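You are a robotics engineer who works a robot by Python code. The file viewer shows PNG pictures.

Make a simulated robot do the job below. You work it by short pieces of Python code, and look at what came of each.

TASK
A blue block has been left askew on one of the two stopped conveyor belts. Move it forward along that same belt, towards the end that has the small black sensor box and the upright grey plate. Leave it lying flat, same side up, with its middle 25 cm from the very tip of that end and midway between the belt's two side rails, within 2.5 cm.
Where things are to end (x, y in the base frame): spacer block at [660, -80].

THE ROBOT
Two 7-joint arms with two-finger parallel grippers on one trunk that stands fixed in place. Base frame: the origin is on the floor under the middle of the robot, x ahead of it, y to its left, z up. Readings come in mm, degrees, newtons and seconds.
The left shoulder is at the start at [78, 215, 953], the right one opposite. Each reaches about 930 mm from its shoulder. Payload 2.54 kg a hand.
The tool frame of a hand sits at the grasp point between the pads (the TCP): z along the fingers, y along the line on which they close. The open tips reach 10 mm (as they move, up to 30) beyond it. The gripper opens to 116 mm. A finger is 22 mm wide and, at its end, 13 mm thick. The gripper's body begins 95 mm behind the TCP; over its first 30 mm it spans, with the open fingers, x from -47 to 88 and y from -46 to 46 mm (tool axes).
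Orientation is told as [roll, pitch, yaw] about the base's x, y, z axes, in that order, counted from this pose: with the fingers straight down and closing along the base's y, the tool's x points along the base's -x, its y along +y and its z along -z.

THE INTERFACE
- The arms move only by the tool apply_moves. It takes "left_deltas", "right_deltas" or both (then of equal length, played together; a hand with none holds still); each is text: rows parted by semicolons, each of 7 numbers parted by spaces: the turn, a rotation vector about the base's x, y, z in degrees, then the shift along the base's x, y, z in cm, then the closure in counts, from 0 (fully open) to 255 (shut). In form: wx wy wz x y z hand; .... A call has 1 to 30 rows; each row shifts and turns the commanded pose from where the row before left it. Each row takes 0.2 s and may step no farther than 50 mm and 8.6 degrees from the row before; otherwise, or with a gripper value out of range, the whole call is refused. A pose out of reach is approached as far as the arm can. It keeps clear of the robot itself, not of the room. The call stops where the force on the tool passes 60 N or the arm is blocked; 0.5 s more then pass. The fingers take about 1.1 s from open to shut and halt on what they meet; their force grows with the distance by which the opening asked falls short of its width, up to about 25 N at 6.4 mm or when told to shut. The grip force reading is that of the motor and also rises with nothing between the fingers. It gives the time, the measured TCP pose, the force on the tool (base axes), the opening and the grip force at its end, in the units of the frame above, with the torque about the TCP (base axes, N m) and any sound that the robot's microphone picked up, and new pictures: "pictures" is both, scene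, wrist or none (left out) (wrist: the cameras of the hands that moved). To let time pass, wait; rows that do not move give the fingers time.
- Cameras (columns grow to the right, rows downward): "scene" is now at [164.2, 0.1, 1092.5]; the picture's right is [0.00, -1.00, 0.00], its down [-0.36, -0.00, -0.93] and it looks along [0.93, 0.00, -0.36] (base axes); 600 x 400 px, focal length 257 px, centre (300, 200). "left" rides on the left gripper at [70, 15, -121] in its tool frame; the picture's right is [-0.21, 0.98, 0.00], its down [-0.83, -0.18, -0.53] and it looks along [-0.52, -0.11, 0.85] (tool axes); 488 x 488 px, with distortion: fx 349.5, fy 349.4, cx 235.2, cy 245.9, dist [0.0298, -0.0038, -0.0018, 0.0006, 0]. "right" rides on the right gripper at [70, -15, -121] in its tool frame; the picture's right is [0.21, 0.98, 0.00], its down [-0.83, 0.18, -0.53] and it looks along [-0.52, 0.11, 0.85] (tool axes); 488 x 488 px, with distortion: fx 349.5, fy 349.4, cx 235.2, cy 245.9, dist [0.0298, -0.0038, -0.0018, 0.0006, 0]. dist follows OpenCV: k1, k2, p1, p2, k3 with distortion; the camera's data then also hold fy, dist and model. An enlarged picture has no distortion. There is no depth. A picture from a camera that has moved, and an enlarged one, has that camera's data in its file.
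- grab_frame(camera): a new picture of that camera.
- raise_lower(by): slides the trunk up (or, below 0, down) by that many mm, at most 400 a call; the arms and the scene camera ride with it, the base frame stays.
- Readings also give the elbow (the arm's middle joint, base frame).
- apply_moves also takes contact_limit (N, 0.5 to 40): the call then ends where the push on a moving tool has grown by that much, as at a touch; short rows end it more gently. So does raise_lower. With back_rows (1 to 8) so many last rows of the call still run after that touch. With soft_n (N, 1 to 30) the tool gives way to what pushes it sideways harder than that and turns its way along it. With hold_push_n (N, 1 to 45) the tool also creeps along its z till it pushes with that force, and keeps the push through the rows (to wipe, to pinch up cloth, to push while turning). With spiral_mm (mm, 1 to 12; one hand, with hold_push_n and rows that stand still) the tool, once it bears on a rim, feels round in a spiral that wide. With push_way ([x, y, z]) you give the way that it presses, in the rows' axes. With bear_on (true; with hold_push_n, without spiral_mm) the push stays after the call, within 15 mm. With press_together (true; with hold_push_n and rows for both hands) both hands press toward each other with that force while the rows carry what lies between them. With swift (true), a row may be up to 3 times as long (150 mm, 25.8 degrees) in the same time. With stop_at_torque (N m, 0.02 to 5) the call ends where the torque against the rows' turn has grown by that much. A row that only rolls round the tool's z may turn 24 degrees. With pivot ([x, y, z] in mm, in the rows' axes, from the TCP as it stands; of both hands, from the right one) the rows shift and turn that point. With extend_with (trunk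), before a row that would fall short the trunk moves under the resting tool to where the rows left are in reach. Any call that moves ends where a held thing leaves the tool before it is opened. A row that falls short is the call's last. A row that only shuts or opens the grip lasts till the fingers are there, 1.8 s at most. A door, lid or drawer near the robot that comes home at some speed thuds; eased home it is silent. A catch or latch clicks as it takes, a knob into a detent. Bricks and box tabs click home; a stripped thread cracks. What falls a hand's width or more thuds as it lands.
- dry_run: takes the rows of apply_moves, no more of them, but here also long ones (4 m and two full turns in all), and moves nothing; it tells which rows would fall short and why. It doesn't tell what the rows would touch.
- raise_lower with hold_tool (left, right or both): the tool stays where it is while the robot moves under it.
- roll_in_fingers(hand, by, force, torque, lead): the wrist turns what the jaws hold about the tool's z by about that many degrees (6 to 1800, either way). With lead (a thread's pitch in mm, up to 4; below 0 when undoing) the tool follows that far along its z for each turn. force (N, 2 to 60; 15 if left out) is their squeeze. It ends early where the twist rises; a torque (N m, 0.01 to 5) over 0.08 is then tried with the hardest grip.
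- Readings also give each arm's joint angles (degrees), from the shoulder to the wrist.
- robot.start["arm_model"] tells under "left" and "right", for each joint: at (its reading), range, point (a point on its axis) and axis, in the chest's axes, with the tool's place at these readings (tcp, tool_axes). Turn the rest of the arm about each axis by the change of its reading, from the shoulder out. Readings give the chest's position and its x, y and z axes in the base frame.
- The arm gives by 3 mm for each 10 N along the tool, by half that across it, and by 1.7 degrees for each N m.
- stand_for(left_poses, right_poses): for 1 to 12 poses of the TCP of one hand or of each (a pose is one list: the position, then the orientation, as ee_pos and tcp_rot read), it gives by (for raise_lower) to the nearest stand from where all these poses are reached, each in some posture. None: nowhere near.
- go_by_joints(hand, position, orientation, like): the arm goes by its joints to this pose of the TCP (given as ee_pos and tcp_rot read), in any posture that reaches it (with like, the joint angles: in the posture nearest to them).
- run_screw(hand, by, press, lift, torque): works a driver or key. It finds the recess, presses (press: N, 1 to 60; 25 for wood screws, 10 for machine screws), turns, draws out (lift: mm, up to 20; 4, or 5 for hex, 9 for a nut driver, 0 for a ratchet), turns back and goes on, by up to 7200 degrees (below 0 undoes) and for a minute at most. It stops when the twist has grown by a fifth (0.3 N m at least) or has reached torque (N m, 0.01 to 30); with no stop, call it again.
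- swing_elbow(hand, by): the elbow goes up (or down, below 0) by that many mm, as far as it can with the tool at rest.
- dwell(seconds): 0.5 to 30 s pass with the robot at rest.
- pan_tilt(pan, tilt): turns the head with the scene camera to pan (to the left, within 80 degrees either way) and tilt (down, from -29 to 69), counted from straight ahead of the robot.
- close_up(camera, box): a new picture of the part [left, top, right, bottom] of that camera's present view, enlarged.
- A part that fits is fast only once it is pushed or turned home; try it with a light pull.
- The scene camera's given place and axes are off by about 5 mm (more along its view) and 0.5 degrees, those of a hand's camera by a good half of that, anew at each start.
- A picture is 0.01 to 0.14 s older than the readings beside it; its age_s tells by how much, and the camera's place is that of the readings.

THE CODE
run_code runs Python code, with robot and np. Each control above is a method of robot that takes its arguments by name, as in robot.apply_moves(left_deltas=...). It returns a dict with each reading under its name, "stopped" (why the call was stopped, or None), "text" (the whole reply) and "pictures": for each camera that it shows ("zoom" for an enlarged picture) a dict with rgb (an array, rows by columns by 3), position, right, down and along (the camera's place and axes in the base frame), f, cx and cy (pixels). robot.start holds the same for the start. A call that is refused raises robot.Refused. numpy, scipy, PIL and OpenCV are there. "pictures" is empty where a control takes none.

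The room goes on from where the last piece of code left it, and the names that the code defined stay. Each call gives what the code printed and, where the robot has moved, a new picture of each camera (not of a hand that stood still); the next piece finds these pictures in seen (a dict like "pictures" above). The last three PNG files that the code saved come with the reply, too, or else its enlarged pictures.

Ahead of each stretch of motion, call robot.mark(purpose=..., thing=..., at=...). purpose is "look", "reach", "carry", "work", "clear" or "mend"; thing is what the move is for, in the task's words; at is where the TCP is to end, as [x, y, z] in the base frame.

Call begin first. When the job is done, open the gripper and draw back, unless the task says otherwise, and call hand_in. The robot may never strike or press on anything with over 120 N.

Request:
begin()

```text
The code runs in /workdir/runs/start0.
time: 0.0
left_ee_pos: [446.6, 180.7, 1149.0]
left_tcp_rot: [0.0, 0.0, -0.1]
left_ft_force: [-0.8, 0.7, 0.0]
left_ft_torque: [0.02, -0.05, 0.0]
left_gripper_width: 115.9
left_gripper_force: 0.2
left_joint angles: [153.7, 31.4, -113.9, 76.0, -41.0, 115.2, -135.7]
left_elbow: [221.3, 382.7, 1227.4]
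right_ee_pos: [448.6, -172.0, 1210.6]
right_tcp_rot: [0.0, 0.1, 0.0]
right_ft_force: [0.6, -0.5, 0.0]
right_ft_torque: [-0.03, 0.01, 0.04]
right_gripper_width: 116.0
right_gripper_force: 0.2
right_joint angles: [167.0, 13.2, -145.8, 59.7, -20.1, 115.2, -156.7]
right_elbow: [173.2, -282.5, 1285.0]
trunk travel left (down, up): [-190.0, 99.0]
chest position: [48.5, -0.2, 952.9]
chest axes: [[1.0, 0.0, 0.0], [0.0, 1.0, 0.0], [0.0, 0.0, 1.0]]
head pan, tilt: [0.0, 21.3]
at 0 s; pictures: scene, right, left
```

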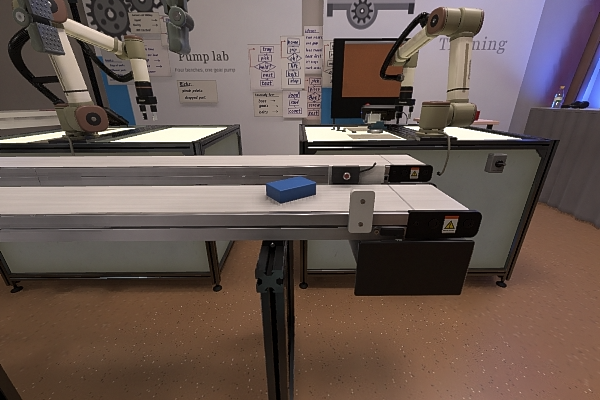

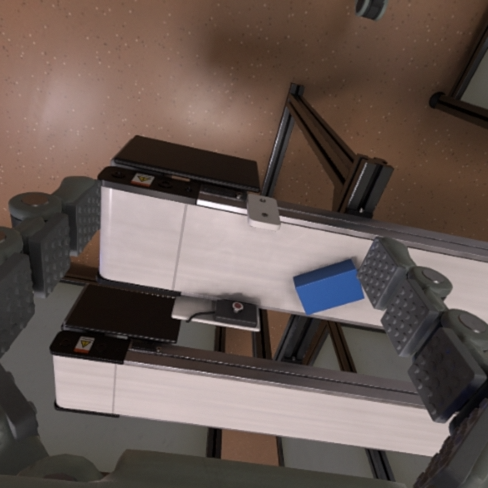

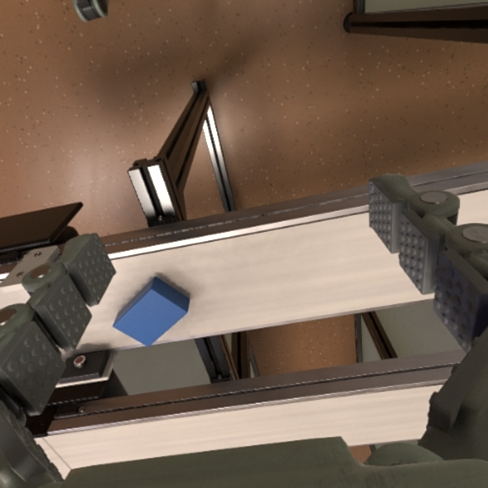

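```python
import cv2, numpy as np
from PIL import Image
print(robot.start.keys())
P=robot.start['pictures']
for k,v in P.items():
    print(k,{a:b for a,b in v.items() if a!='rgb'})
zs=robot.close_up(camera='scene',box=[240,155,340,222])['pictures']
print(zs.keys())
zs=zs['zoom']
zr=robot.close_up(camera='right',box=[280,235,380,335])['pictures']['zoom']
zl=robot.close_up(camera='left',box=[100,260,200,360])['pictures']['zoom']
for n,z in (('zs',zs),('zr',zr),('zl',zl)):
    print(n,z['rgb'].shape,{a:b for a,b in z.items() if a!='rgb'})
    Image.fromarray(z['rgb']).save(n+'.png')
print(robot.start['arm_model'])
```

```text
dict_keys(['stopped', 'text', 'time', 'left_ee_pos', 'left_tcp_rot', 'left_ft_force', 'left_ft_torque', 'left_gripper_width', 'left_gripper_force', 'left_joint angles', 'left_elbow', 'right_ee_pos', 'right_tcp_rot', 'right_ft_force', 'right_ft_torque', 'right_gripper_width', 'right_gripper_force', 'right_joint angles', 'right_elbow', 'trunk travel left (down, up)', 'chest position', 'chest axes', 'head pan, tilt', 'pictures', 'arm_model'])
scene {'position': array([1.6420e+02, 1.0000e-01, 1.0925e+03]), 'right': array([ 7.e-04, -1.e+00,  0.e+00]), 'down': array([-3.630e-01, -3.000e-04, -9.318e-01]), 'along': array([ 9.318e-01,  7.000e-04, -3.630e-01]), 'f': 256.8, 'cx': 300.0, 'cy': 200.0, 'age_s': 0.016}
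right {'position': array([ 380.4, -188.6, 1332. ]), 'right': array([-0.2135,  0.977 , -0.0012]), 'down': array([0.8257, 0.1811, 0.5343]), 'along': array([ 0.5221,  0.1131, -0.8454]), 'f': 349.5, 'cx': 235.2, 'cy': 245.9, 'fy': 349.4, 'dist': array([ 0.0298, -0.0038, -0.0018,  0.0006,  0.    ]), 'model': 'radial', 'age_s': 0.035}
left {'position': array([ 375.2,  195.9, 1270.8]), 'right': array([2.151e-01, 9.766e-01, 3.000e-04]), 'down': array([ 0.826 , -0.1821,  0.5335]), 'along': array([ 0.5211, -0.1145, -0.8458]), 'f': 349.5, 'cx': 235.2, 'cy': 245.9, 'fy': 349.4, 'dist': array([ 0.0298, -0.0038, -0.0018,  0.0006,  0.    ]), 'model': 'radial', 'age_s': 0.034}
dict_keys(['zoom'])
zs (400, 600, 3) {'position': array([1.6420e+02, 1.0000e-01, 1.0925e+03]), 'right': array([ 7.e-04, -1.e+00,  0.e+00]), 'down': array([-3.630e-01, -3.000e-04, -9.318e-01]), 'along': array([ 9.318e-01,  7.000e-04, -3.630e-01]), 'f': 1533.0, 'cx': 359.7, 'cy': 268.7, 'age_s': 0.016}
zr (488, 488, 3) {'position': array([ 380.4, -188.6, 1332. ]), 'right': array([-0.2135,  0.977 , -0.0012]), 'down': array([0.8257, 0.1811, 0.5343]), 'along': array([ 0.5221,  0.1131, -0.8454]), 'f': 1707.6, 'cx': -217.2, 'cy': 52.9, 'age_s': 0.035}
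zl (488, 488, 3) {'position': array([ 375.2,  195.9, 1270.8]), 'right': array([2.151e-01, 9.766e-01, 3.000e-04]), 'down': array([ 0.826 , -0.1821,  0.5335]), 'along': array([ 0.5211, -0.1145, -0.8458]), 'f': 1707.6, 'cx': 658.9, 'cy': -68.9, 'age_s': 0.034}
{'left': {'at': [153.74, 31.36, -113.85, 76.03, -40.97, 115.16, -135.67], 'range': [[-66.0, 170.0], [-23.0, 147.0], [-147.0, 147.0], [2.0, 144.0], [-164.0, 164.0], [-115.0, 115.0], [-172.0, 172.0]], 'point': [[30.0, 150.6, 0.0], [30.0, 215.0, 0.0], [69.7, 269.6, 80.4], [173.7, 381.5, 273.0], [248.7, 326.6, 333.0], [398.4, 180.4, 431.3], [398.4, 180.4, 376.3]], 'axis': [[0.0, -1.0, 0.0], [-0.8968, 0.0, 0.4424], [-0.3777, -0.5204, -0.7658], [0.7271, 0.3453, -0.5933], [-0.6474, 0.6323, -0.4255], [0.6987, 0.7155, 0.0001], [-0.0003, 0.0002, 1.0]], 'slides': [False, False, False, False, False, False, False], 'tcp': [398.5, 180.4, 196.3], 'tool_axes': [[-1.0, -0.0001, -0.0003], [-0.0001, 1.0, -0.0002], [0.0003, -0.0002, -1.0]]}, 'right': {'at': [166.97, 13.23, -145.78, 59.69, -20.11, 115.16, -156.74], 'range': [[-66.0, 170.0], [-23.0, 147.0], [-147.0, 147.0], [2.0, 144.0], [-164.0, 164.0], [-115.0, 115.0], [-172.0, 172.0]], 'point': [[30.0, -150.6, 0.0], [30.0, -215.0, 0.0], [53.0, -239.0, 99.6], [123.5, -284.2, 330.7], [209.3, -254.8, 394.1], [401.5, -172.3, 492.5], [401.6, -172.2, 437.5]], 'axis': [[0.0, -1.0, 0.0], [0.9743, 0.0, -0.2254], [0.2194, -0.2289, 0.9484], [-0.5052, 0.805, 0.3112], [0.8313, 0.357, 0.426], [-0.3946, 0.9188, 0.0001], [0.0008, 0.0004, -1.0]], 'slides': [False, False, False, False, False, False, False], 'tcp': [401.7, -172.2, 257.5], 'tool_axes': [[-1.0, 0.0003, -0.0008], [0.0003, 1.0, 0.0004], [0.0008, 0.0004, -1.0]]}}
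at 0 s; pictures: zs.png, zr.png, zl.png
```

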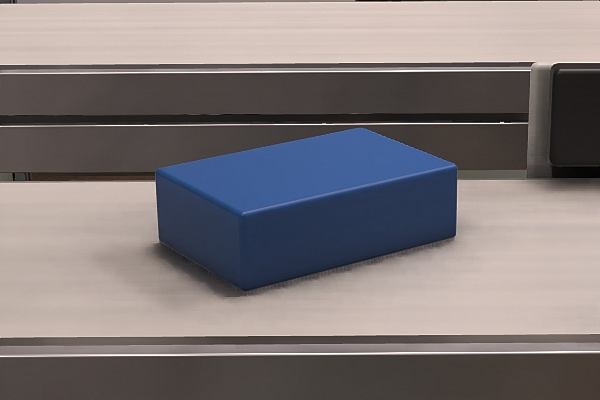

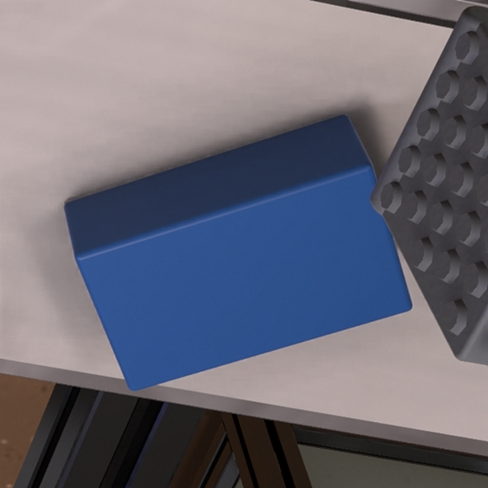

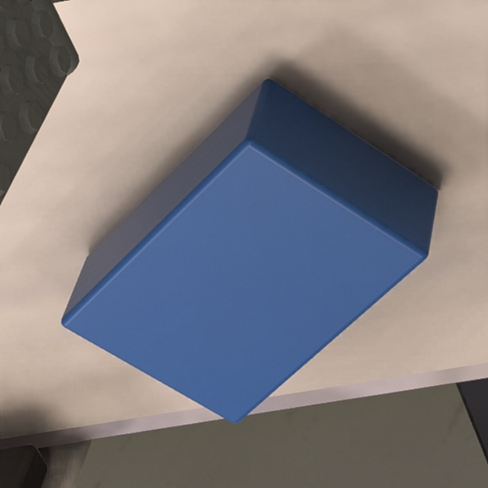

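```python
def ray(c,u,v):
    if 'dist' in c:
        K=np.array([[c['f'],0,c['cx']],[0,c['fy'],c['cy']],[0,0,1]])
        x,y=cv2.undistortPoints(np.array([[[u,v]]],float),K,np.array(c['dist']))[0,0]
    else:
        x,y=(u-c['cx'])/c['f'],(v-c['cy'])/c['f']
    d=c['along']+x*c['right']+y*c['down']
    return np.array(c['position'],float),d/np.linalg.norm(d)
def tri(*obs):
    A=np.zeros((3,3));b=np.zeros(3);R=[]
    for c,u,v in obs:
        o,d=ray(c,u,v);M=np.eye(3)-np.outer(d,d);A+=M;b+=M@o;R.append((o,M))
    p=np.linalg.solve(A,b)
    return p,[round(float(np.linalg.norm(M@(p-o))),1) for o,M in R]
def onz(c,u,v,z):
    o,d=ray(c,u,v);return o+d*(z-o[2])/d[2]
def proj(c,p):
    q=np.array(p)-c['position'];x=q@c['right']/(q@c['along']);y=q@c['down']/(q@c['along'])
    if 'dist' in c:
        K=np.array([[c['f'],0,c['cx']],[0,c['fy'],c['cy']],[0,0,1]])
        return cv2.projectPoints(np.array([[x,y,1.]]),np.zeros(3),np.zeros(3),K,np.array(c['dist']))[0].ravel()
    return np.array([c['cx']+c['f']*x,c['cy']+c['f']*y])
np.set_printoptions(precision=1,suppress=True)
ob={'A':[(241,213),(374,166),(250,140)],'B':[(458,166),(77,260),(61,322)],'C':[(361,127),(132,391),(236,424)],'D':[(155,169),(413,308),(429,256)],
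'Ab':[(243,291),(346,114),(268,78)],'Bb':[(456,237),(65,203),(89,254)]}
for k,o in ob.items():
    print(k,tri((zs,*o[0]),(zr,*o[1]),(zl,*o[2])),tri((zr,*o[1]),(zl,*o[2])))
es=robot.close_up(camera='scene',box=[320,140,500,260])['pictures']['zoom']
er=robot.close_up(camera='right',box=[85,150,285,350])['pictures']['zoom']
Image.fromarray(es['rgb']).resize((1200,800),Image.LANCZOS).save('es.png')
Image.fromarray(er['rgb']).resize((976,976),Image.LANCZOS).save('er.png')
```

```text
A (array([623.9,  37.2, 933.9]), [1.6, 3.2, 2.5]) (array([622.9,  36.6, 936.3]), [2.6, 2.6])
B (array([674.5, -35.1, 933.5]), [2.0, 3.8, 3.3]) (array([673.4, -35.8, 935.8]), [3.3, 3.3])
C (array([722. ,  -1.9, 933.8]), [2.2, 3.0, 2.8]) (array([720.9,  -2.9, 935.7]), [2.6, 2.6])
D (array([671.8,  70.2, 933.3]), [1.8, 2.9, 2.5]) (array([670.6,  69.2, 935.7]), [2.4, 2.4])
Ab (array([624.1,  36.9, 907.2]), [2.0, 3.2, 2.7]) (array([623.1,  36. , 910. ]), [2.5, 2.5])
Bb (array([674. , -35. , 907.1]), [1.7, 3.3, 3.0]) (array([673.1, -35.6, 908.9]), [3.0, 3.0])
at 0 s; pictures: es.png, er.png
```

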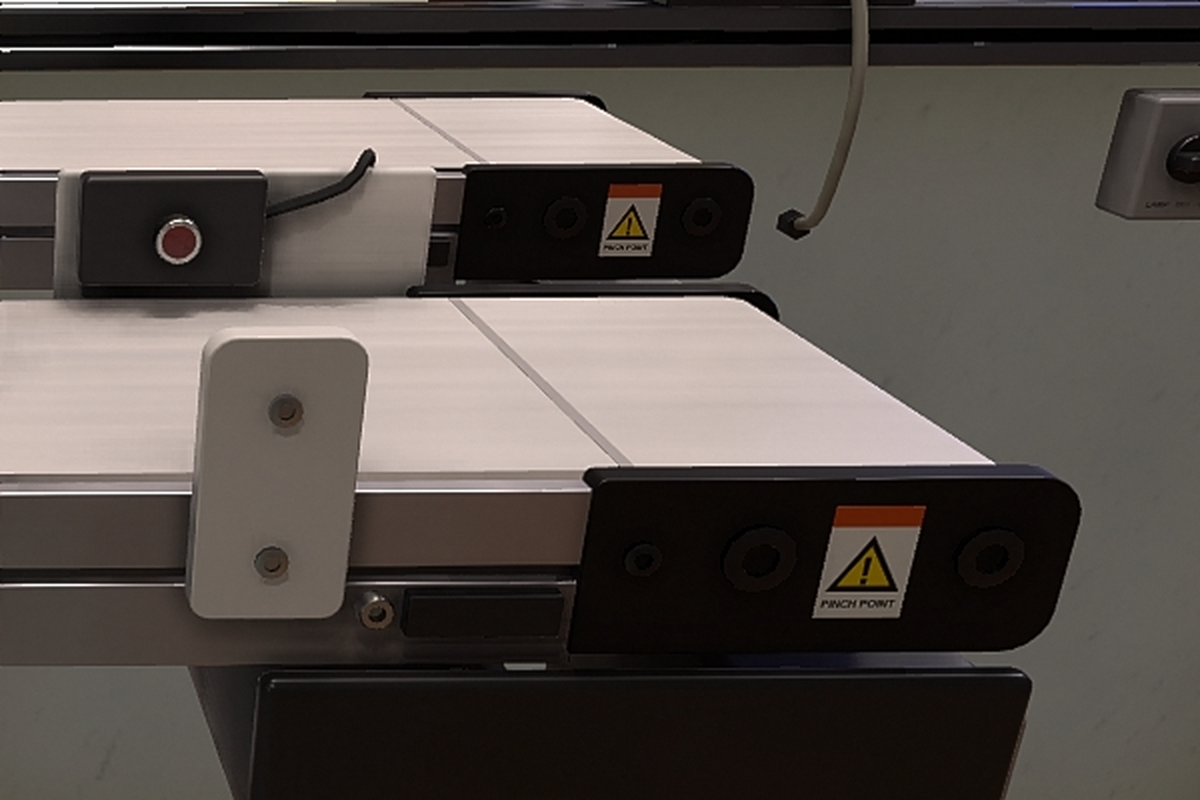

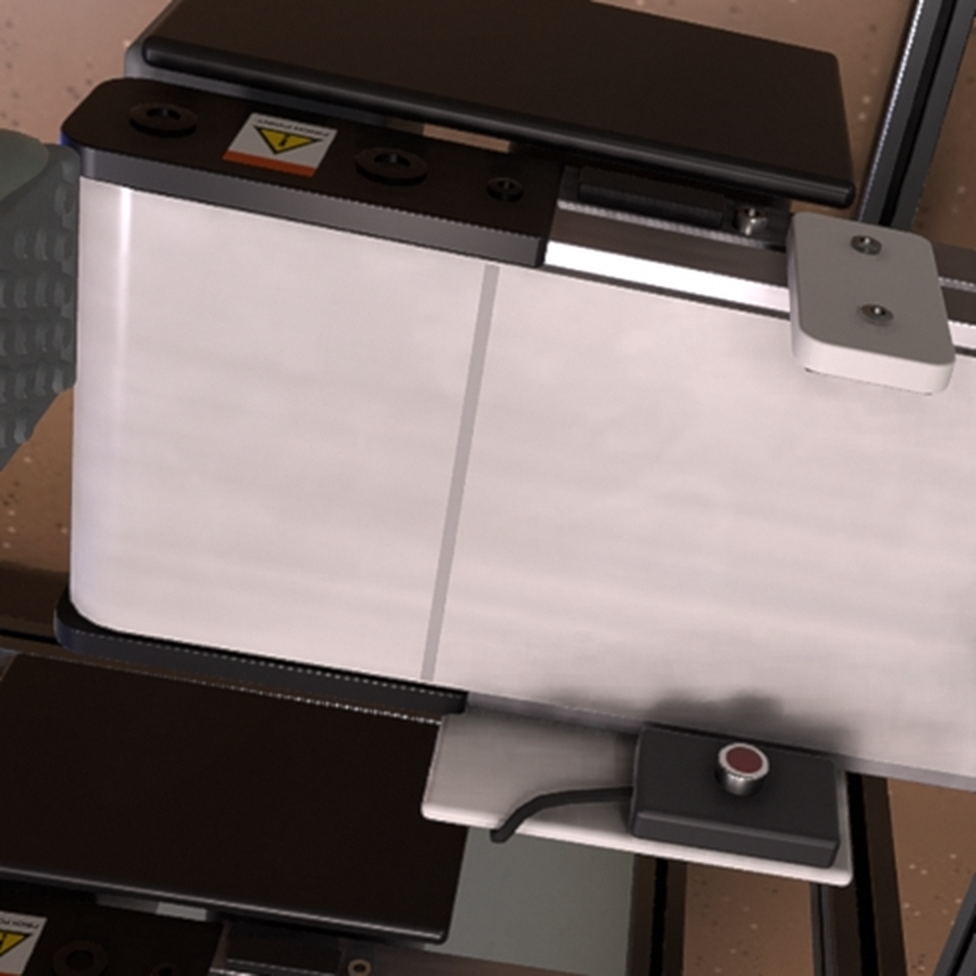

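```python
def h(c,u,v): return (c,u/2-.25,v/2-.25)
print('seam near',tri(h(es,627,466),h(er,492,267)))
print('seam far',tri(h(es,456,298),h(er,428,680)))
print('lens',tri(h(es,179,242),h(er,743,762)))
print('plate screw up',tri(h(es,286,410),h(er,877,313)))
print('plate screw low',tri(h(es,271,562),h(er,866,243)))
print('plate top',tri(h(es,286,337),h(er,876,353)))
print('sticker',tri(h(es,926,505),h(er,222,160)))
print('sensor top left front',tri(h(es,82,177),h(er,836,840)))
print('bracket top left',tri(h(es,60,170),h(er,851,882)))
for z in (907,909):
  print(z)
  for n,(u,v) in dict(tipn=(80,180),tipf=(70,590),blackn=(62,140),blackf=(56,620),edge_n=(780,312),edge_f=(860,765),railf=(860,777),railn=(780,287)).items():
    print(n,onz(*h(er,u,v),z),onz(*h(er,u,v),z-15))
  for n,(u,v) in dict(n1=(10,475),n2=(580,471),r1=(10,495),r2=(580,490),f1=(10,301),f2=(400,298)).items():
    print(n,onz(*h(es,u,v),z))
# overhead rectified views
def ortho(c,z,x0=520,x1=860,y0=-400,y1=200,s=2):
    xs=np.arange(x1,x0,-1/s);ys=np.arange(y1,y0,-1/s)
    X,Y=np.meshgrid(xs,ys,indexing='ij');q=np.stack([X,Y,np.full_like(X,z)],-1)-c['position']
    x=q@c['right']/(q@c['along']);y=q@c['down']/(q@c['along'])
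    if 'dist' in c:
        k1,k2,p1,p2,k3=c['dist'];r2=x*x+y*y;f=1+k1*r2+k2*r2*r2
        x,y=x*f+2*p1*x*y+p2*(r2+2*x*x),y*f+p1*(r2+2*y*y)+2*p2*x*y
    im=cv2.remap(c['rgb'],(c['cx']+c['f']*x).astype('f'),(c['cy']+c['f']*y).astype('f'),cv2.INTER_CUBIC)
    for xx in range(550,x1,50):
        cv2.line(im,(0,(x1-xx)*s),(12,(x1-xx)*s),(0,255,0));cv2.putText(im,str(xx),(14,(x1-xx)*s+4),0,.4,(0,255,0))
    for yy in range(y0,y1,50):
        cv2.line(im,((y1-yy)*s,0),((y1-yy)*s,12),(0,255,0));cv2.putText(im,str(yy),((y1-yy)*s-12,26),0,.4,(0,255,0))
    cv2.drawMarker(im,((y1+80)*s,(x1-660)*s),(255,0,0))
    return im
Image.fromarray(ortho(P['right'],908)).save('or.png')
Image.fromarray(ortho(P['left'],908)).save('ol.png')
```

```text
seam near (array([ 595.2, -209.1,  905. ]), [1.0, 1.0])
seam far (array([ 743.6, -209. ,  905.6]), [0.6, 0.6])
lens (array([ 735.7, -107.6,  928.5]), [0.4, 0.4])
plate screw up (array([ 573.6, -107.6,  930.3]), [0.3, 0.3])
plate screw low (array([ 573.7, -107.6,  886.6]), [0.4, 0.4])
plate top (array([ 576.4, -107.6,  948.7]), [1.4, 1.4])
sticker (array([ 582.1, -284.8,  899.4]), [1.0, 1.0])
sensor top left front (array([743.8, -75.4, 948.7]), [1.8, 1.8])
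bracket top left (array([759.6, -67.9, 948.2]), [0.1, 0.1])
907
tipn [ 591.7 -320.4  907. ] [ 599.1 -325.1  892. ]
tipf [ 730.2 -321.5  907. ] [ 742.6 -326.2  892. ]
blackn [ 581.2 -325.2  907. ] [ 588.3 -330.   892. ]
blackf [ 743.  -325.6  907. ] [ 755.8 -330.5  892. ]
edge_n [ 590.1 -129.7  907. ] [ 597.5 -127.6  892. ]
edge_f [747.4 -65.7 907. ] [760.3 -61.3 892. ]
railf [752.5 -64.3 907. ] [765.6 -59.9 892. ]
railn [ 582.5 -131.4  907. ] [ 589.7 -129.4  892. ]
n1 [585.3 -38.  907. ]
n2 [ 588.1 -192.1  907. ]
r1 [572.3 -37.  907. ]
r2 [ 575.6 -187.2  907. ]
f1 [736.6 -49.6 907. ]
f2 [ 740.1 -187.4  907. ]
909
tipn [ 590.7 -319.8  909. ] [ 598.1 -324.5  894. ]
tipf [ 728.6 -320.9  909. ] [ 740.9 -325.6  894. ]
blackn [ 580.3 -324.6  909. ] [ 587.4 -329.4  894. ]
blackf [ 741.3 -325.   909. ] [ 754.1 -329.8  894. ]
edge_n [ 589.1 -129.9  909. ] [ 596.5 -127.8  894. ]
edge_f [745.7 -66.2 909. ] [758.6 -61.9 894. ]
railf [750.8 -64.9 909. ] [763.9 -60.5 894. ]
railn [ 581.6 -131.7  909. ] [ 588.7 -129.7  894. ]
n1 [580.7 -37.5 909. ]
n2 [ 583.5 -190.   909. ]
r1 [567.9 -36.6 909. ]
r2 [ 571.2 -185.2  909. ]
f1 [730.4 -49.1 909. ]
f2 [ 733.9 -185.4  909. ]
at 0 s; pictures: or.png, ol.png
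```

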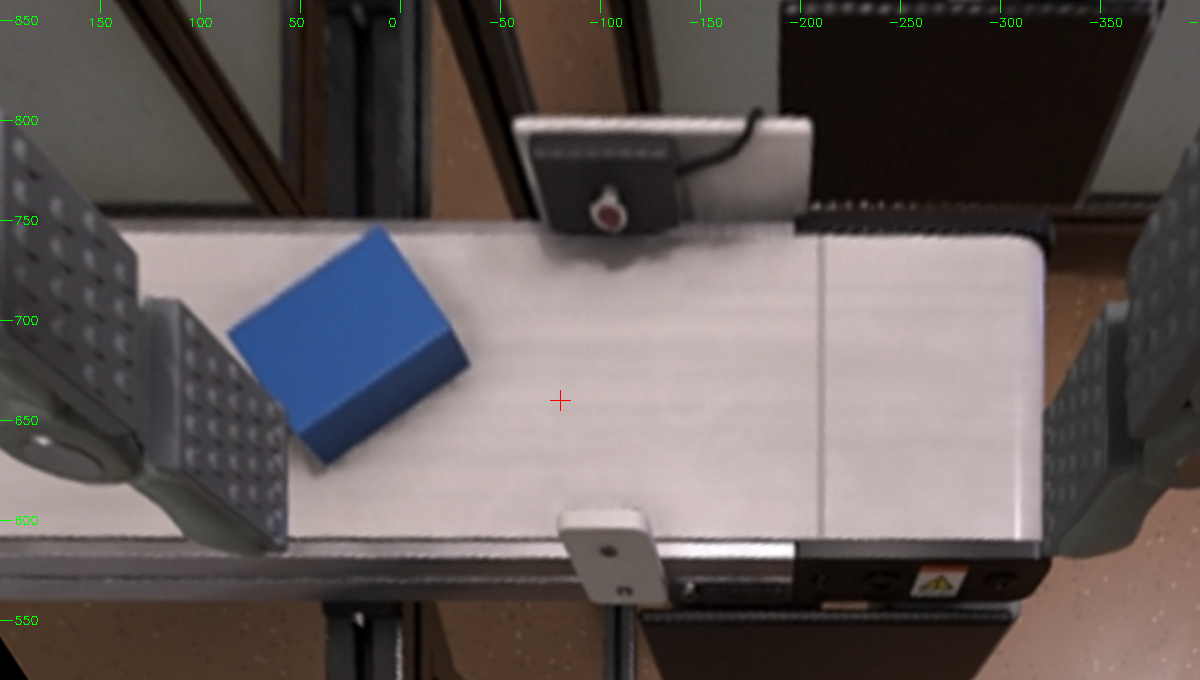

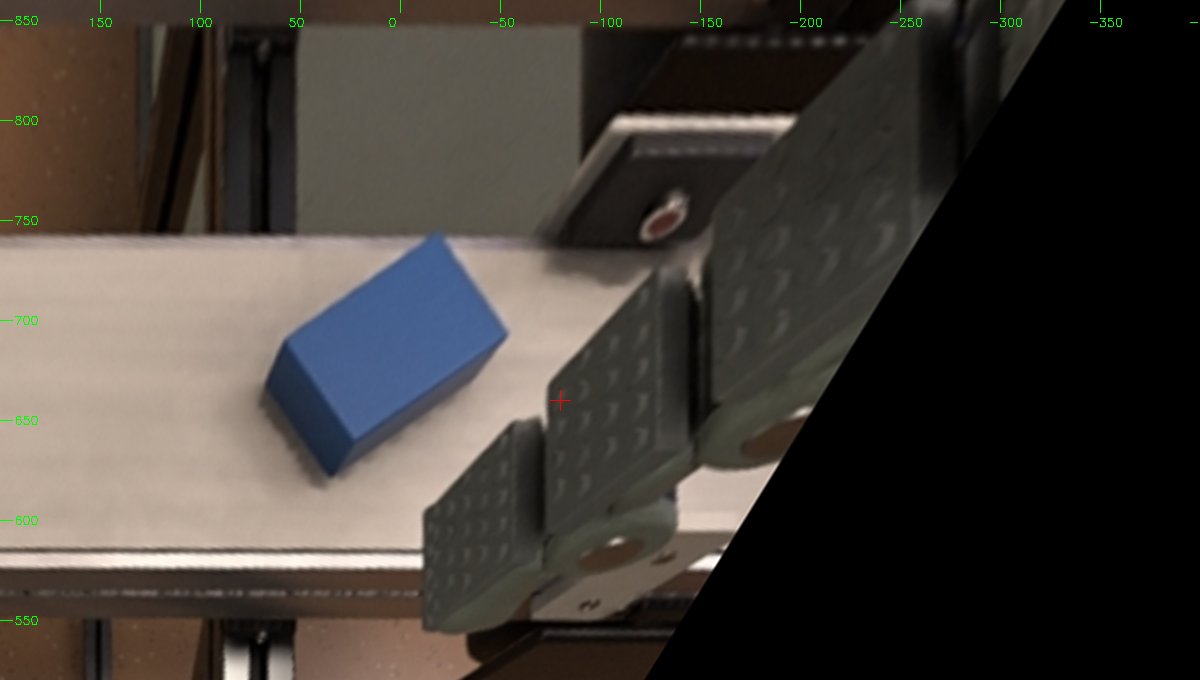

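```python
G=np.array([672.5,17.3,938]);T=np.array([662.5,-79.5,938])
def row(w,d,g): return ' '.join(f'{x:.3f}' for x in [*w,*(np.array(d)/10)])+f' {int(round(g))}'
for hand,yaw,dy in (('left',-55.2,-34.8),('left',-55.2,0),('right',-55.2,-34.8),('right',34.8,-34.8)):
    p=np.array(robot.start[hand+'_ee_pos'])
    rows=[row([0,0,yaw],G+[0,0,70]-p,60),row([0,0,0],[0,0,-70],60),row([0,0,0],[0,0,25],60),row([0,0,dy],T-G,60),row([0,0,0],[0,0,-25],60),row([0,0,0],[0,0,120],60)]
    print(hand,yaw,dy,robot.dry_run(**{hand+'_deltas':';'.join(rows)})['text'])
```

```text
left -55.2 -34.8 left hand would fall short: row 1, 2, 3, 4, 5, 6 (row 1: joint 6, 7 at its end (1 is at the shoulder); short by 98.0 mm and 18.0 degrees; no clear posture reaches the last pose from here; it does with the tool turned by [0.0, -30.0, 0.0] degrees about the base axes; with extend_with the robot looks for a place from which the rows are in reach)
left -55.2 0 left hand would fall short: row 1, 2, 3, 4, 5, 6 (row 1: joint 6, 7 at its end (1 is at the shoulder); short by 98.0 mm and 18.0 degrees; no clear posture reaches the last pose from here; it does with the tool turned by [-5.0, -30.0, 0.0] degrees about the base axes; with extend_with the robot looks for a place from which the rows are in reach)
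right -55.2 -34.8 right hand would fall short: row 1 (row 1: the arm is stretched; short by 20.0 mm and 3.0 degrees; another posture of the arm reaches the last pose; with extend_with the robot looks for a place from which the rows are in reach)
right 34.8 -34.8 right hand would fall short: row 1, 2, 3 (row 1: joint 6, 7 at its end (1 is at the shoulder); short by 53.0 mm and 5.0 degrees; another posture of the arm reaches the last pose; with extend_with the robot looks for a place from which the rows are in reach)
at 0 s; pictures: scene
```

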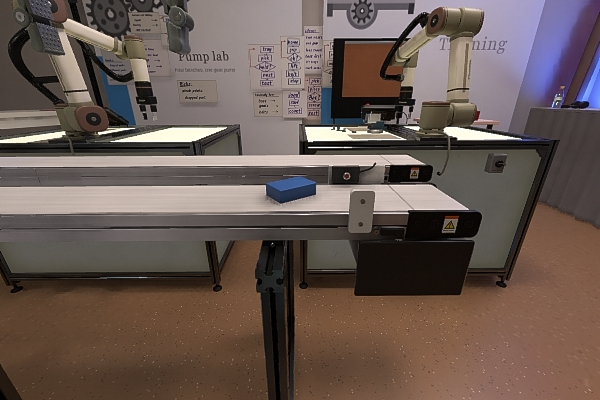

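```python
from scipy.spatial.transform import Rotation as Ro
for hand,yaw,y2 in (('left',-55.2,-90),('left',-55.2,-55.2),('right',-55.2,-90),('right',-55.2,-55.2),('right',34.8,0)):
    poses=[[*(G+[0,0,70]),0,0,yaw],[*G,0,0,yaw],[*T,0,0,y2],[*(T+[0,0,100]),0,0,y2]]
    r=robot.stand_for(**{hand+'_poses':[[float(x) for x in p] for p in poses]})
    print(hand,yaw,y2,r['text'])
for hand,yaw,dy,lean in (('right',-55.2,-34.8,0),('right',34.8,-34.8,-15),('right',34.8,-34.8,-25),('left',-55.2,0,-20)):
  for hv in (40,60):
    p=np.array(robot.start[hand+'_ee_pos'])
    w=(Ro.from_euler('z',yaw,degrees=True)*Ro.from_euler('y',lean,degrees=True)).as_rotvec(degrees=True)
    rows=[row(w,G+[0,0,hv]-p,60),row([0,0,0],[0,0,-hv],60),row([0,0,0],[0,0,25],60),row([0,0,dy],T-G,60),row([0,0,0],[0,0,-25],60),row([0,0,0],[0,0,100],60)]
    print(hand,yaw,dy,lean,hv,robot.dry_run(**{hand+'_deltas':';'.join(rows)})['text'])
```

```text
left -55.2 -90 by: None
left -55.2 -55.2 by: None
right -55.2 -90 by: None
right -55.2 -55.2 by: None
right 34.8 0 by: None
right -55.2 -34.8 0 40 every row is in reach
right -55.2 -34.8 0 60 right hand would fall short: row 1 (row 1: the arm is stretched; short by 11.0 mm and 2.0 degrees; another posture of the arm reaches the last pose; with extend_with the robot looks for a place from which the rows are in reach)
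right 34.8 -34.8 -15 40 every row is in reach
right 34.8 -34.8 -15 60 every row is in reach
right 34.8 -34.8 -25 40 every row is in reach
right 34.8 -34.8 -25 60 every row is in reach
left -55.2 0 -20 40 left hand would fall short: row 1, 2, 3, 4, 5, 6 (row 1: joint 7 at its end (1 is at the shoulder); short by 58.0 mm and 10.0 degrees; another posture of the arm reaches the last pose; with extend_with the robot looks for a place from which the rows are in reach)
left -55.2 0 -20 60 left hand would fall short: row 1, 2, 3, 4, 5, 6 (row 1: joint 7 at its end (1 is at the shoulder); short by 61.0 mm and 11.0 degrees; another posture of the arm reaches the last pose; with extend_with the robot looks for a place from which the rows are in reach)
at 0 s; pictures: scene
```

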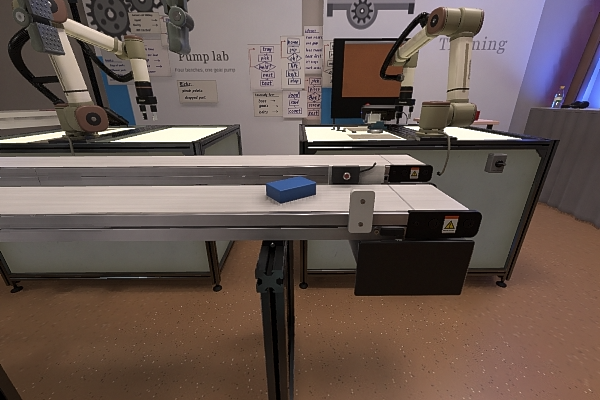

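```python
def ease(n):
    t=np.linspace(0,1,n+1);return np.diff(3*t**2-2*t**3)
Rg=Ro.from_euler('z',34.8,degrees=True)*Ro.from_euler('y',-15,degrees=True)
tz=Rg.apply([0,0,-1])
Gp=np.array([672.5,17.3,924])-11*tz
H=Gp-55*tz
p=np.array(robot.start['right_ee_pos'])
R0=Ro.from_euler('xyz',robot.start['right_tcp_rot'],degrees=True)
w=(Rg*R0.inv()).as_rotvec(degrees=True)
rows=';'.join(row(w*s,(H-p)*s,0) for s in ease(13))
d=robot.dry_run(right_deltas=rows)['text'];print(Gp,H,d)
if 'every row' in d:
    robot.mark(purpose='reach',thing='blue block',at=[float(x) for x in Gp])
    r=robot.apply_moves(right_deltas=rows);print(r['text'])
```

```text
[670.2  15.7 934.6] [658.5   7.6 987.8] every row is in reach
time: 3.0
left_ee_pos: [446.7, 180.8, 1149.0]
left_tcp_rot: [0.0, 0.0, -0.1]
left_ft_force: [-0.5, 0.3, 0.0]
left_ft_torque: [-0.01, 0.01, 0.02]
left_gripper_width: 115.9
left_gripper_force: 0.0
left_joint angles: [153.8, 31.3, -113.8, 75.9, -41.0, 115.2, -135.7]
left_elbow: [223.0, 379.6, 1224.9]
right_ee_pos: [659.5, 10.9, 989.5]
right_tcp_rot: [-0.1, -15.0, 34.9]
right_ft_force: [0.3, 0.1, -0.3]
right_ft_torque: [-0.01, 0.0, 0.01]
right_gripper_width: 116.0
right_gripper_force: 0.1
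right_joint angles: [129.3, 7.6, -116.7, 58.0, -49.4, 80.9, -171.7]
right_elbow: [356.6, -243.9, 1166.2]
right joints allow a turn about the tool's z of: [350.0, 0.0]
trunk travel left (down, up): [-190.0, 99.0]
chest position: [47.2, -0.2, 953.3]
chest axes: [[1.0, 0.0, -0.0001], [0.0, 1.0, -0.0001], [0.0001, 0.0001, 1.0]]
head pan, tilt: [0.0, 21.3]
at 3 s; pictures: scene, right
```

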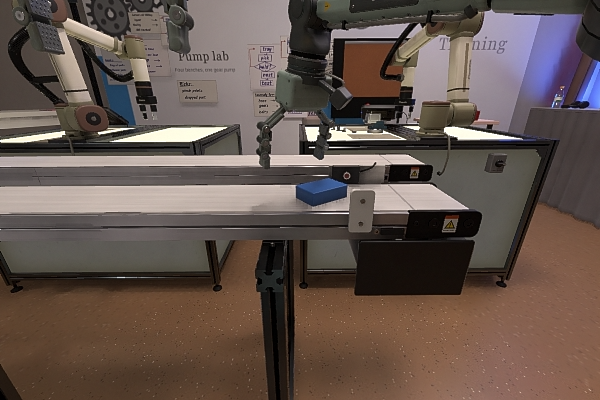

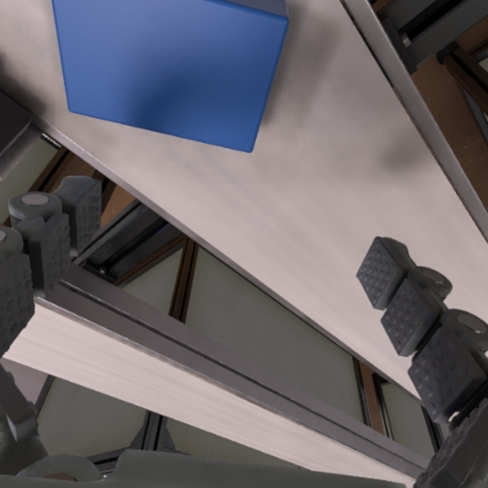

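```python
import time
a=robot.close_up(camera='scene',box=[270,155,370,222])['pictures']['zoom']
time.sleep(1.5)
rr=robot.close_up(camera='scene',box=[270,155,370,222]);zs2=rr['pictures']['zoom']
def blue(c):
    im=c['rgb'].astype(int);return (im[...,2]-im[...,0]>25)
for c in (a,zs2):
    m=blue(c);print(np.argwhere(m).mean(0),m.sum())
fr=robot.grab_frame(camera='right')['pictures']['right']
fl=robot.grab_frame(camera='left')['pictures']['left']
print(rr.get('time'))
Image.fromarray(zs2['rgb']).save('zs2.png')
Image.fromarray(fr['rgb']).resize((976,976),Image.LANCZOS).save('fr.png')
Image.fromarray(fl['rgb']).resize((976,976),Image.LANCZOS).save('fl.png')
```

```text
[218.6 306.9] 36941
[218.6 306.9] 36923
None
at 3 s; pictures: zs2.png, fr.png, fl.png
```

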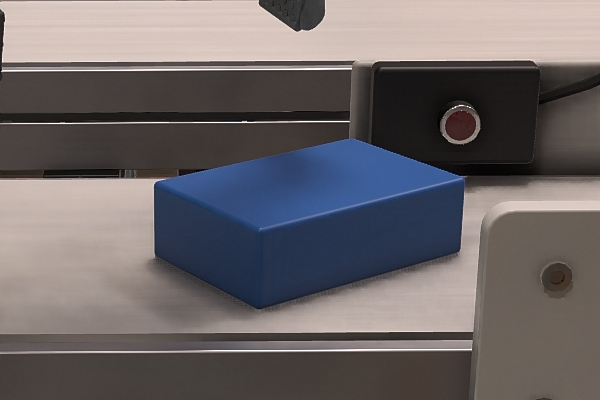

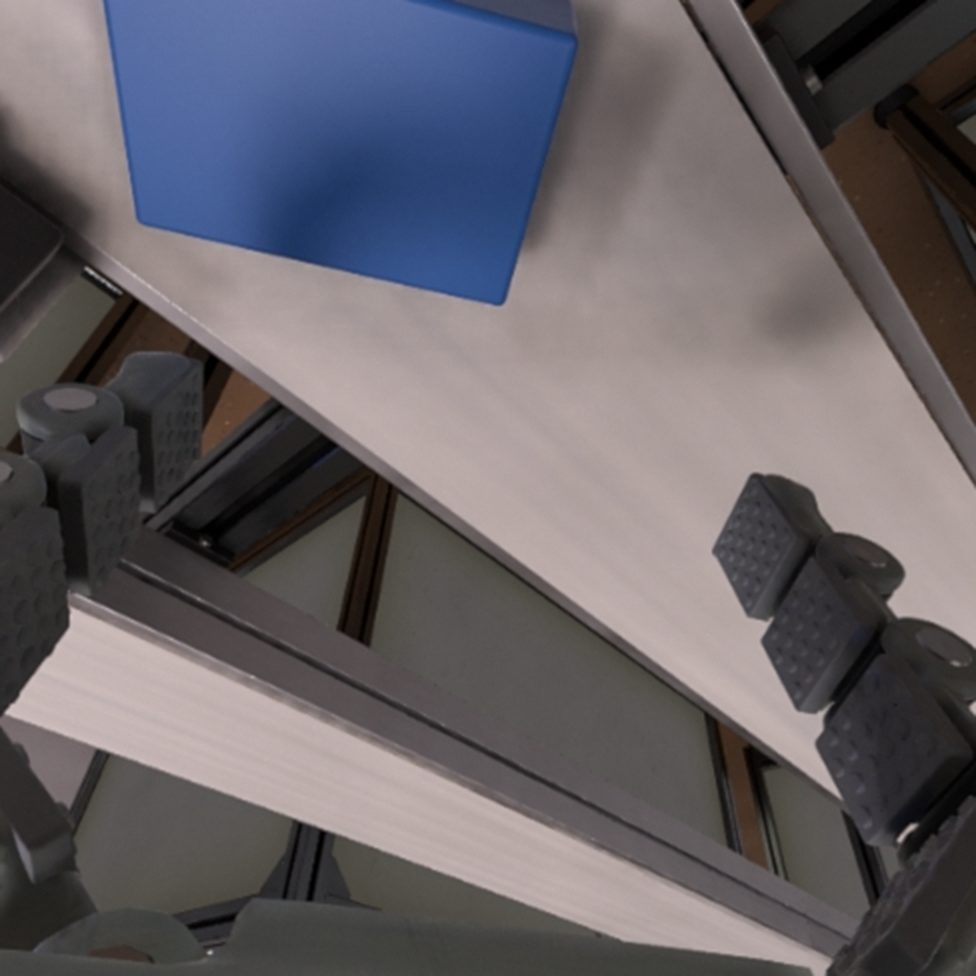

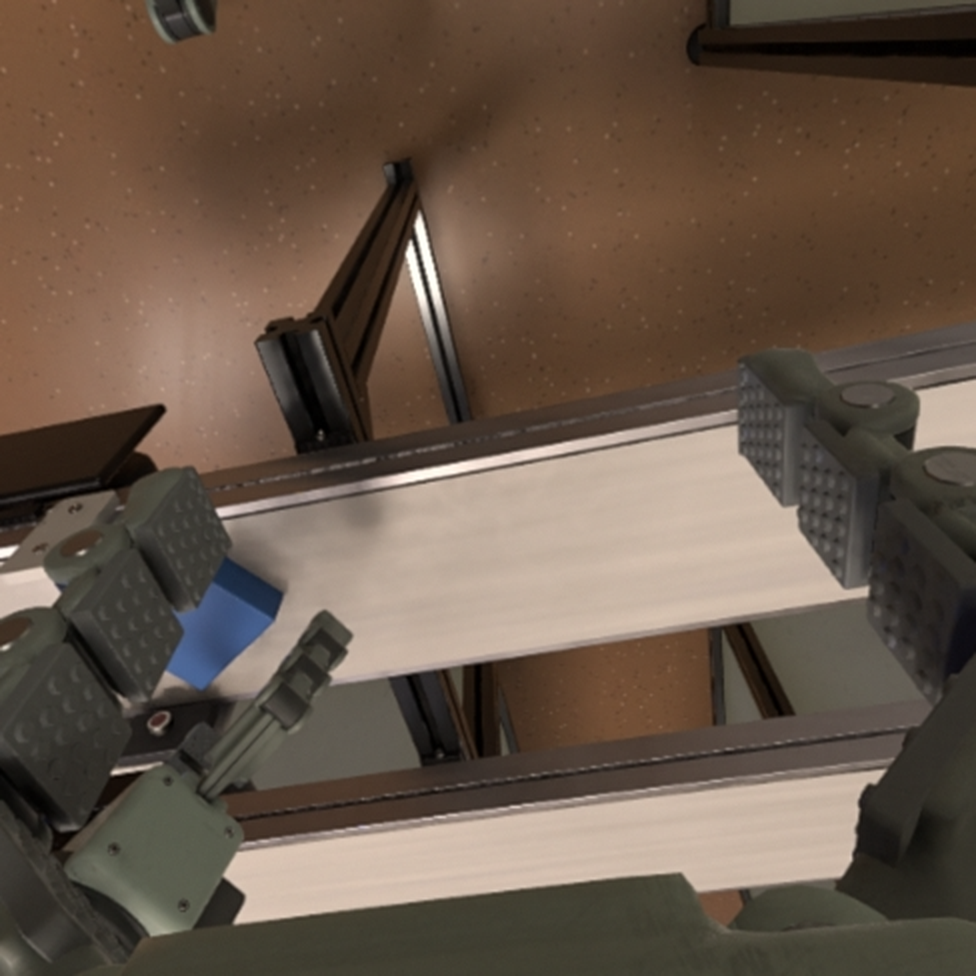

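```python
S={'A':(261,230),'B':(465,176),'C':(353,138),'D':(154,181)}
Rr={'A':(578,38),'C':(138,223),'D':(505,306)}
for k in S:
    print(k,onz(zs2,*S[k],933), (tri((zs2,*S[k]),h(fr,*Rr[k])),onz(*h(fr,*Rr[k]),934)) if k in Rr else '')
for k,o in ob.items(): print('old',k,onz(zs,*o[0],933))
g=robot.close_up(camera='scene',box=[225,70,375,180])['pictures']['zoom']
Image.fromarray(g['rgb']).resize((1200,800),Image.LANCZOS).save('g.png')
e2=robot.close_up(camera='scene',box=[320,140,500,260])['pictures']['zoom']
Image.fromarray(e2['rgb']).resize((1200,800),Image.LANCZOS).save('e2.png')
print(proj(g,r['right_ee_pos'])*2)
```

```text
A [604.3 -24.  933. ] ((array([605.8, -23.5, 932.6]), [0.6, 0.6]), array([605.7, -23.3, 934. ]))
B [658.1 -95.5 933. ] 
C [703.3 -62.3 933. ] ((array([704. , -62.1, 932.8]), [0.3, 0.3]), array([703.2, -61.8, 934. ]))
D [652.5   9.5 933. ] ((array([653.2,  10.1, 933.1]), [0.7, 0.7]), array([653. ,  10.4, 934. ]))
old A [622.1  38.  933. ]
old B [671.6 -33.5 933. ]
old C [720.3   0.  933. ]
old D [668.1  70.9 933. ]
old Ab [556.6  32.6 933. ]
old Bb [600.1 -28.7 933. ]
[561.2 628.9]
at 3 s; pictures: g.png, e2.png
```

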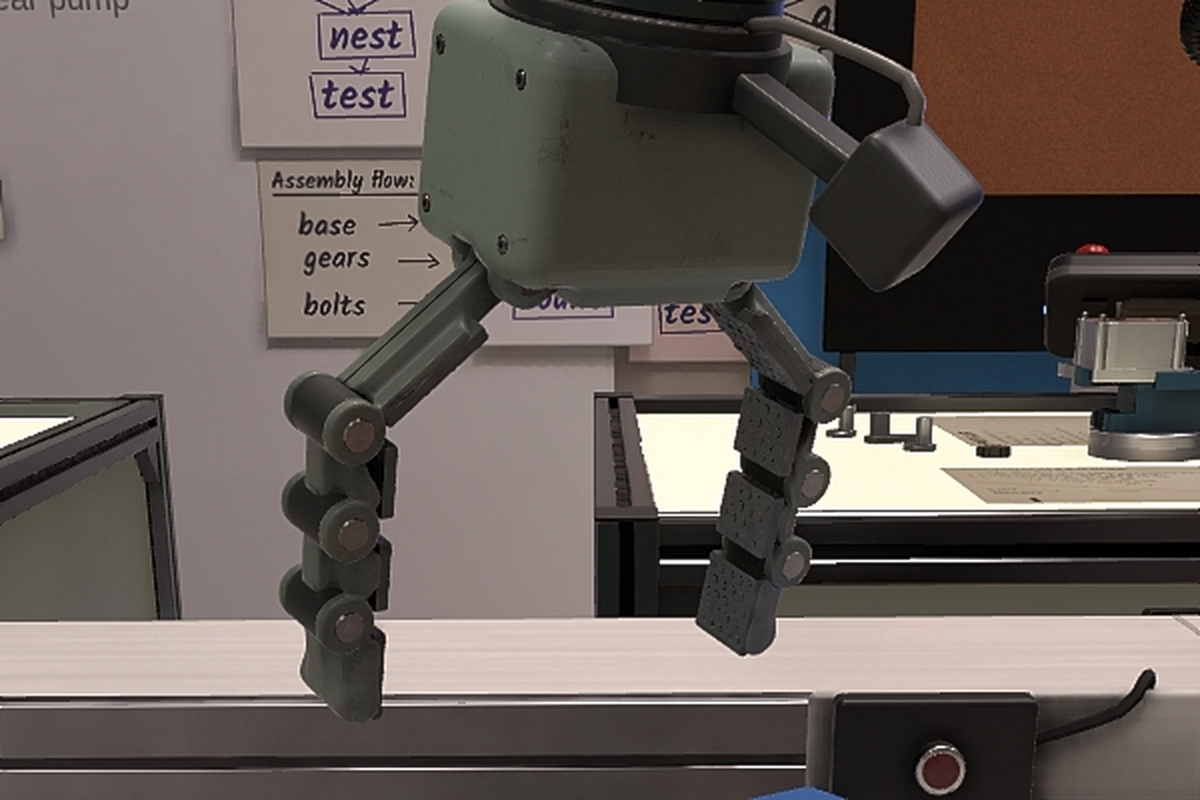

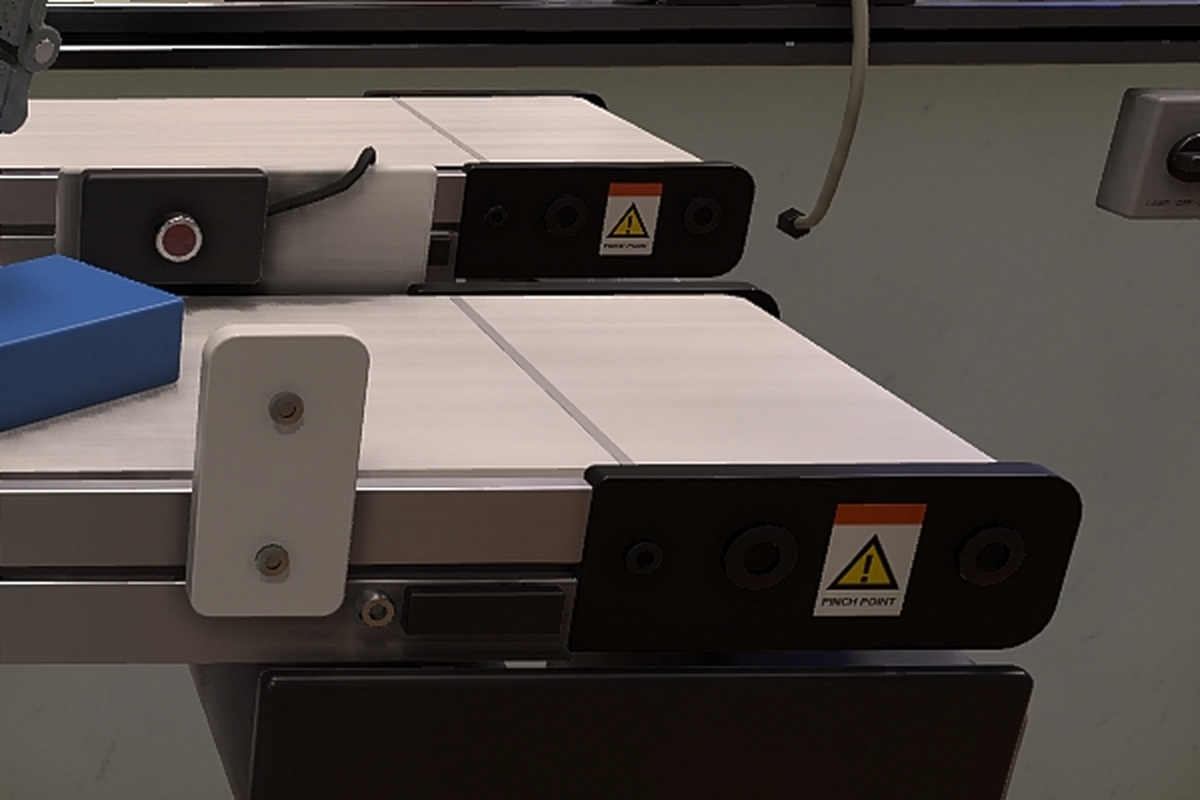

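```python
Gp=np.array([654.8,-42.7,923.4])-13*tz
H2=Gp-24*tz
p=H.copy()
n=7;t=np.linspace(0,1,n+1);s=3*t**2-2*t**3
c1=Gp-50*tz
pts=[(1-u)**2*p+2*u*(1-u)*c1+u*u*H2 for u in s]
rows=';'.join(row([0,0,0],b-a,0) for a,b in zip(pts,pts[1:]))
d=robot.dry_run(right_deltas=rows+';'+row([0,0,0],Gp-H2,0))['text'];print(Gp,H2,d)
if 'every row' in d:
    robot.mark(purpose='reach',thing='blue block',at=[float(x) for x in Gp])
    r=robot.apply_moves(right_deltas=rows);print(r['text'])
```

```text
[652.  -44.6 936. ] [646.9 -48.2 959.1] every row is in reach
time: 4.7
left_ee_pos: [446.7, 180.7, 1149.0]
left_tcp_rot: [0.0, 0.0, -0.1]
left_ft_force: [-0.8, 0.9, 0.6]
left_ft_torque: [0.0, 0.02, -0.01]
left_gripper_width: 115.9
left_gripper_force: 0.0
left_joint angles: [153.7, 31.4, -113.8, 76.1, -41.0, 115.1, -135.7]
left_elbow: [221.5, 383.3, 1223.2]
right_ee_pos: [648.3, -47.4, 958.6]
right_tcp_rot: [-0.2, -15.0, 34.9]
right_ft_force: [0.3, -0.6, -0.2]
right_ft_torque: [0.0, 0.0, 0.03]
right_gripper_width: 116.0
right_gripper_force: 0.0
right_joint angles: [128.4, 18.9, -114.6, 71.1, -55.8, 78.2, -169.4]
right_elbow: [345.1, -311.3, 1154.5]
right joints allow a turn about the tool's z of: [350.0, 0.0]
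trunk travel left (down, up): [-190.0, 99.0]
chest position: [48.5, 0.5, 952.9]
chest axes: [[1.0, 0.0, 0.0], [0.0, 1.0, -0.0001], [0.0, 0.0001, 1.0]]
head pan, tilt: [0.0, 21.3]
at 5 s; pictures: scene, right
```

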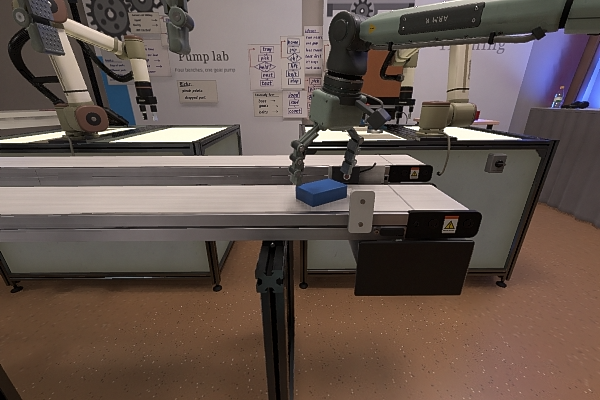

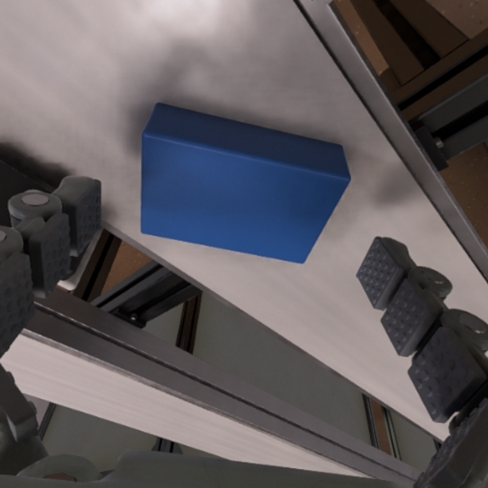

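```python
c=seen['right']
cs=np.array([onz(c,u,v,933.5) for u,v in ((350,179),(142,134),(141,233),(304,264))]);print(cs,cs.mean(0))
print(tri((c,342,145),(zs2,261,309)),tri((c,157,102),(zs2,461,251)))
assert np.linalg.norm(cs.mean(0)[:2]-[654.8,-42.7])<4
dv=Gp-np.array(r['right_ee_pos'])
robot.mark(purpose='reach',thing='blue block',at=[float(x) for x in Gp])
rows=[row([0,0,0],dv*s,0) for s in ease(4)]+[row([0,0,0],[0,0,0],255)]
r=robot.apply_moves(right_deltas=';'.join(rows));print(r['text'])
g=robot.close_up(camera='scene',box=[260,130,395,220])['pictures']['zoom']
```

```text
[[607.7 -22.6 933.5]
 [658.3 -95.2 933.5]
 [705.6 -62.1 933.5]
 [655.2  11.5 933.5]] [656.7 -42.1 933.5]
(array([606.8, -23.7, 906.6]), [1.2, 1.2]) (array([657.6, -95.5, 906.3]), [0.3, 0.3])
time: 7.2
left_ee_pos: [446.6, 180.7, 1149.0]
left_tcp_rot: [0.0, 0.0, -0.1]
left_ft_force: [0.8, -0.5, 0.1]
left_ft_torque: [0.02, 0.01, 0.02]
left_gripper_width: 115.9
left_gripper_force: 0.0
left_joint angles: [153.7, 31.4, -113.8, 76.1, -41.0, 115.1, -135.7]
left_elbow: [221.5, 383.3, 1223.2]
right_ee_pos: [653.4, -43.9, 937.6]
right_tcp_rot: [-0.2, -15.0, 34.9]
right_ft_force: [0.6, -0.3, 0.1]
right_ft_torque: [0.0, -0.04, -0.07]
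right_gripper_width: 90.1
right_gripper_force: 24.4
right_joint angles: [126.6, 19.0, -115.0, 72.4, -57.2, 76.0, -168.6]
right_elbow: [350.6, -310.5, 1143.7]
right joints allow a turn about the tool's z of: [350.0, 0.0]
trunk travel left (down, up): [-190.0, 99.0]
chest position: [48.5, 0.5, 952.9]
chest axes: [[1.0, 0.0, 0.0], [0.0, 1.0, 0.0], [0.0, 0.0, 1.0]]
head pan, tilt: [0.0, 21.3]
at 7 s; pictures: scene, right, 039_zoom.png
```

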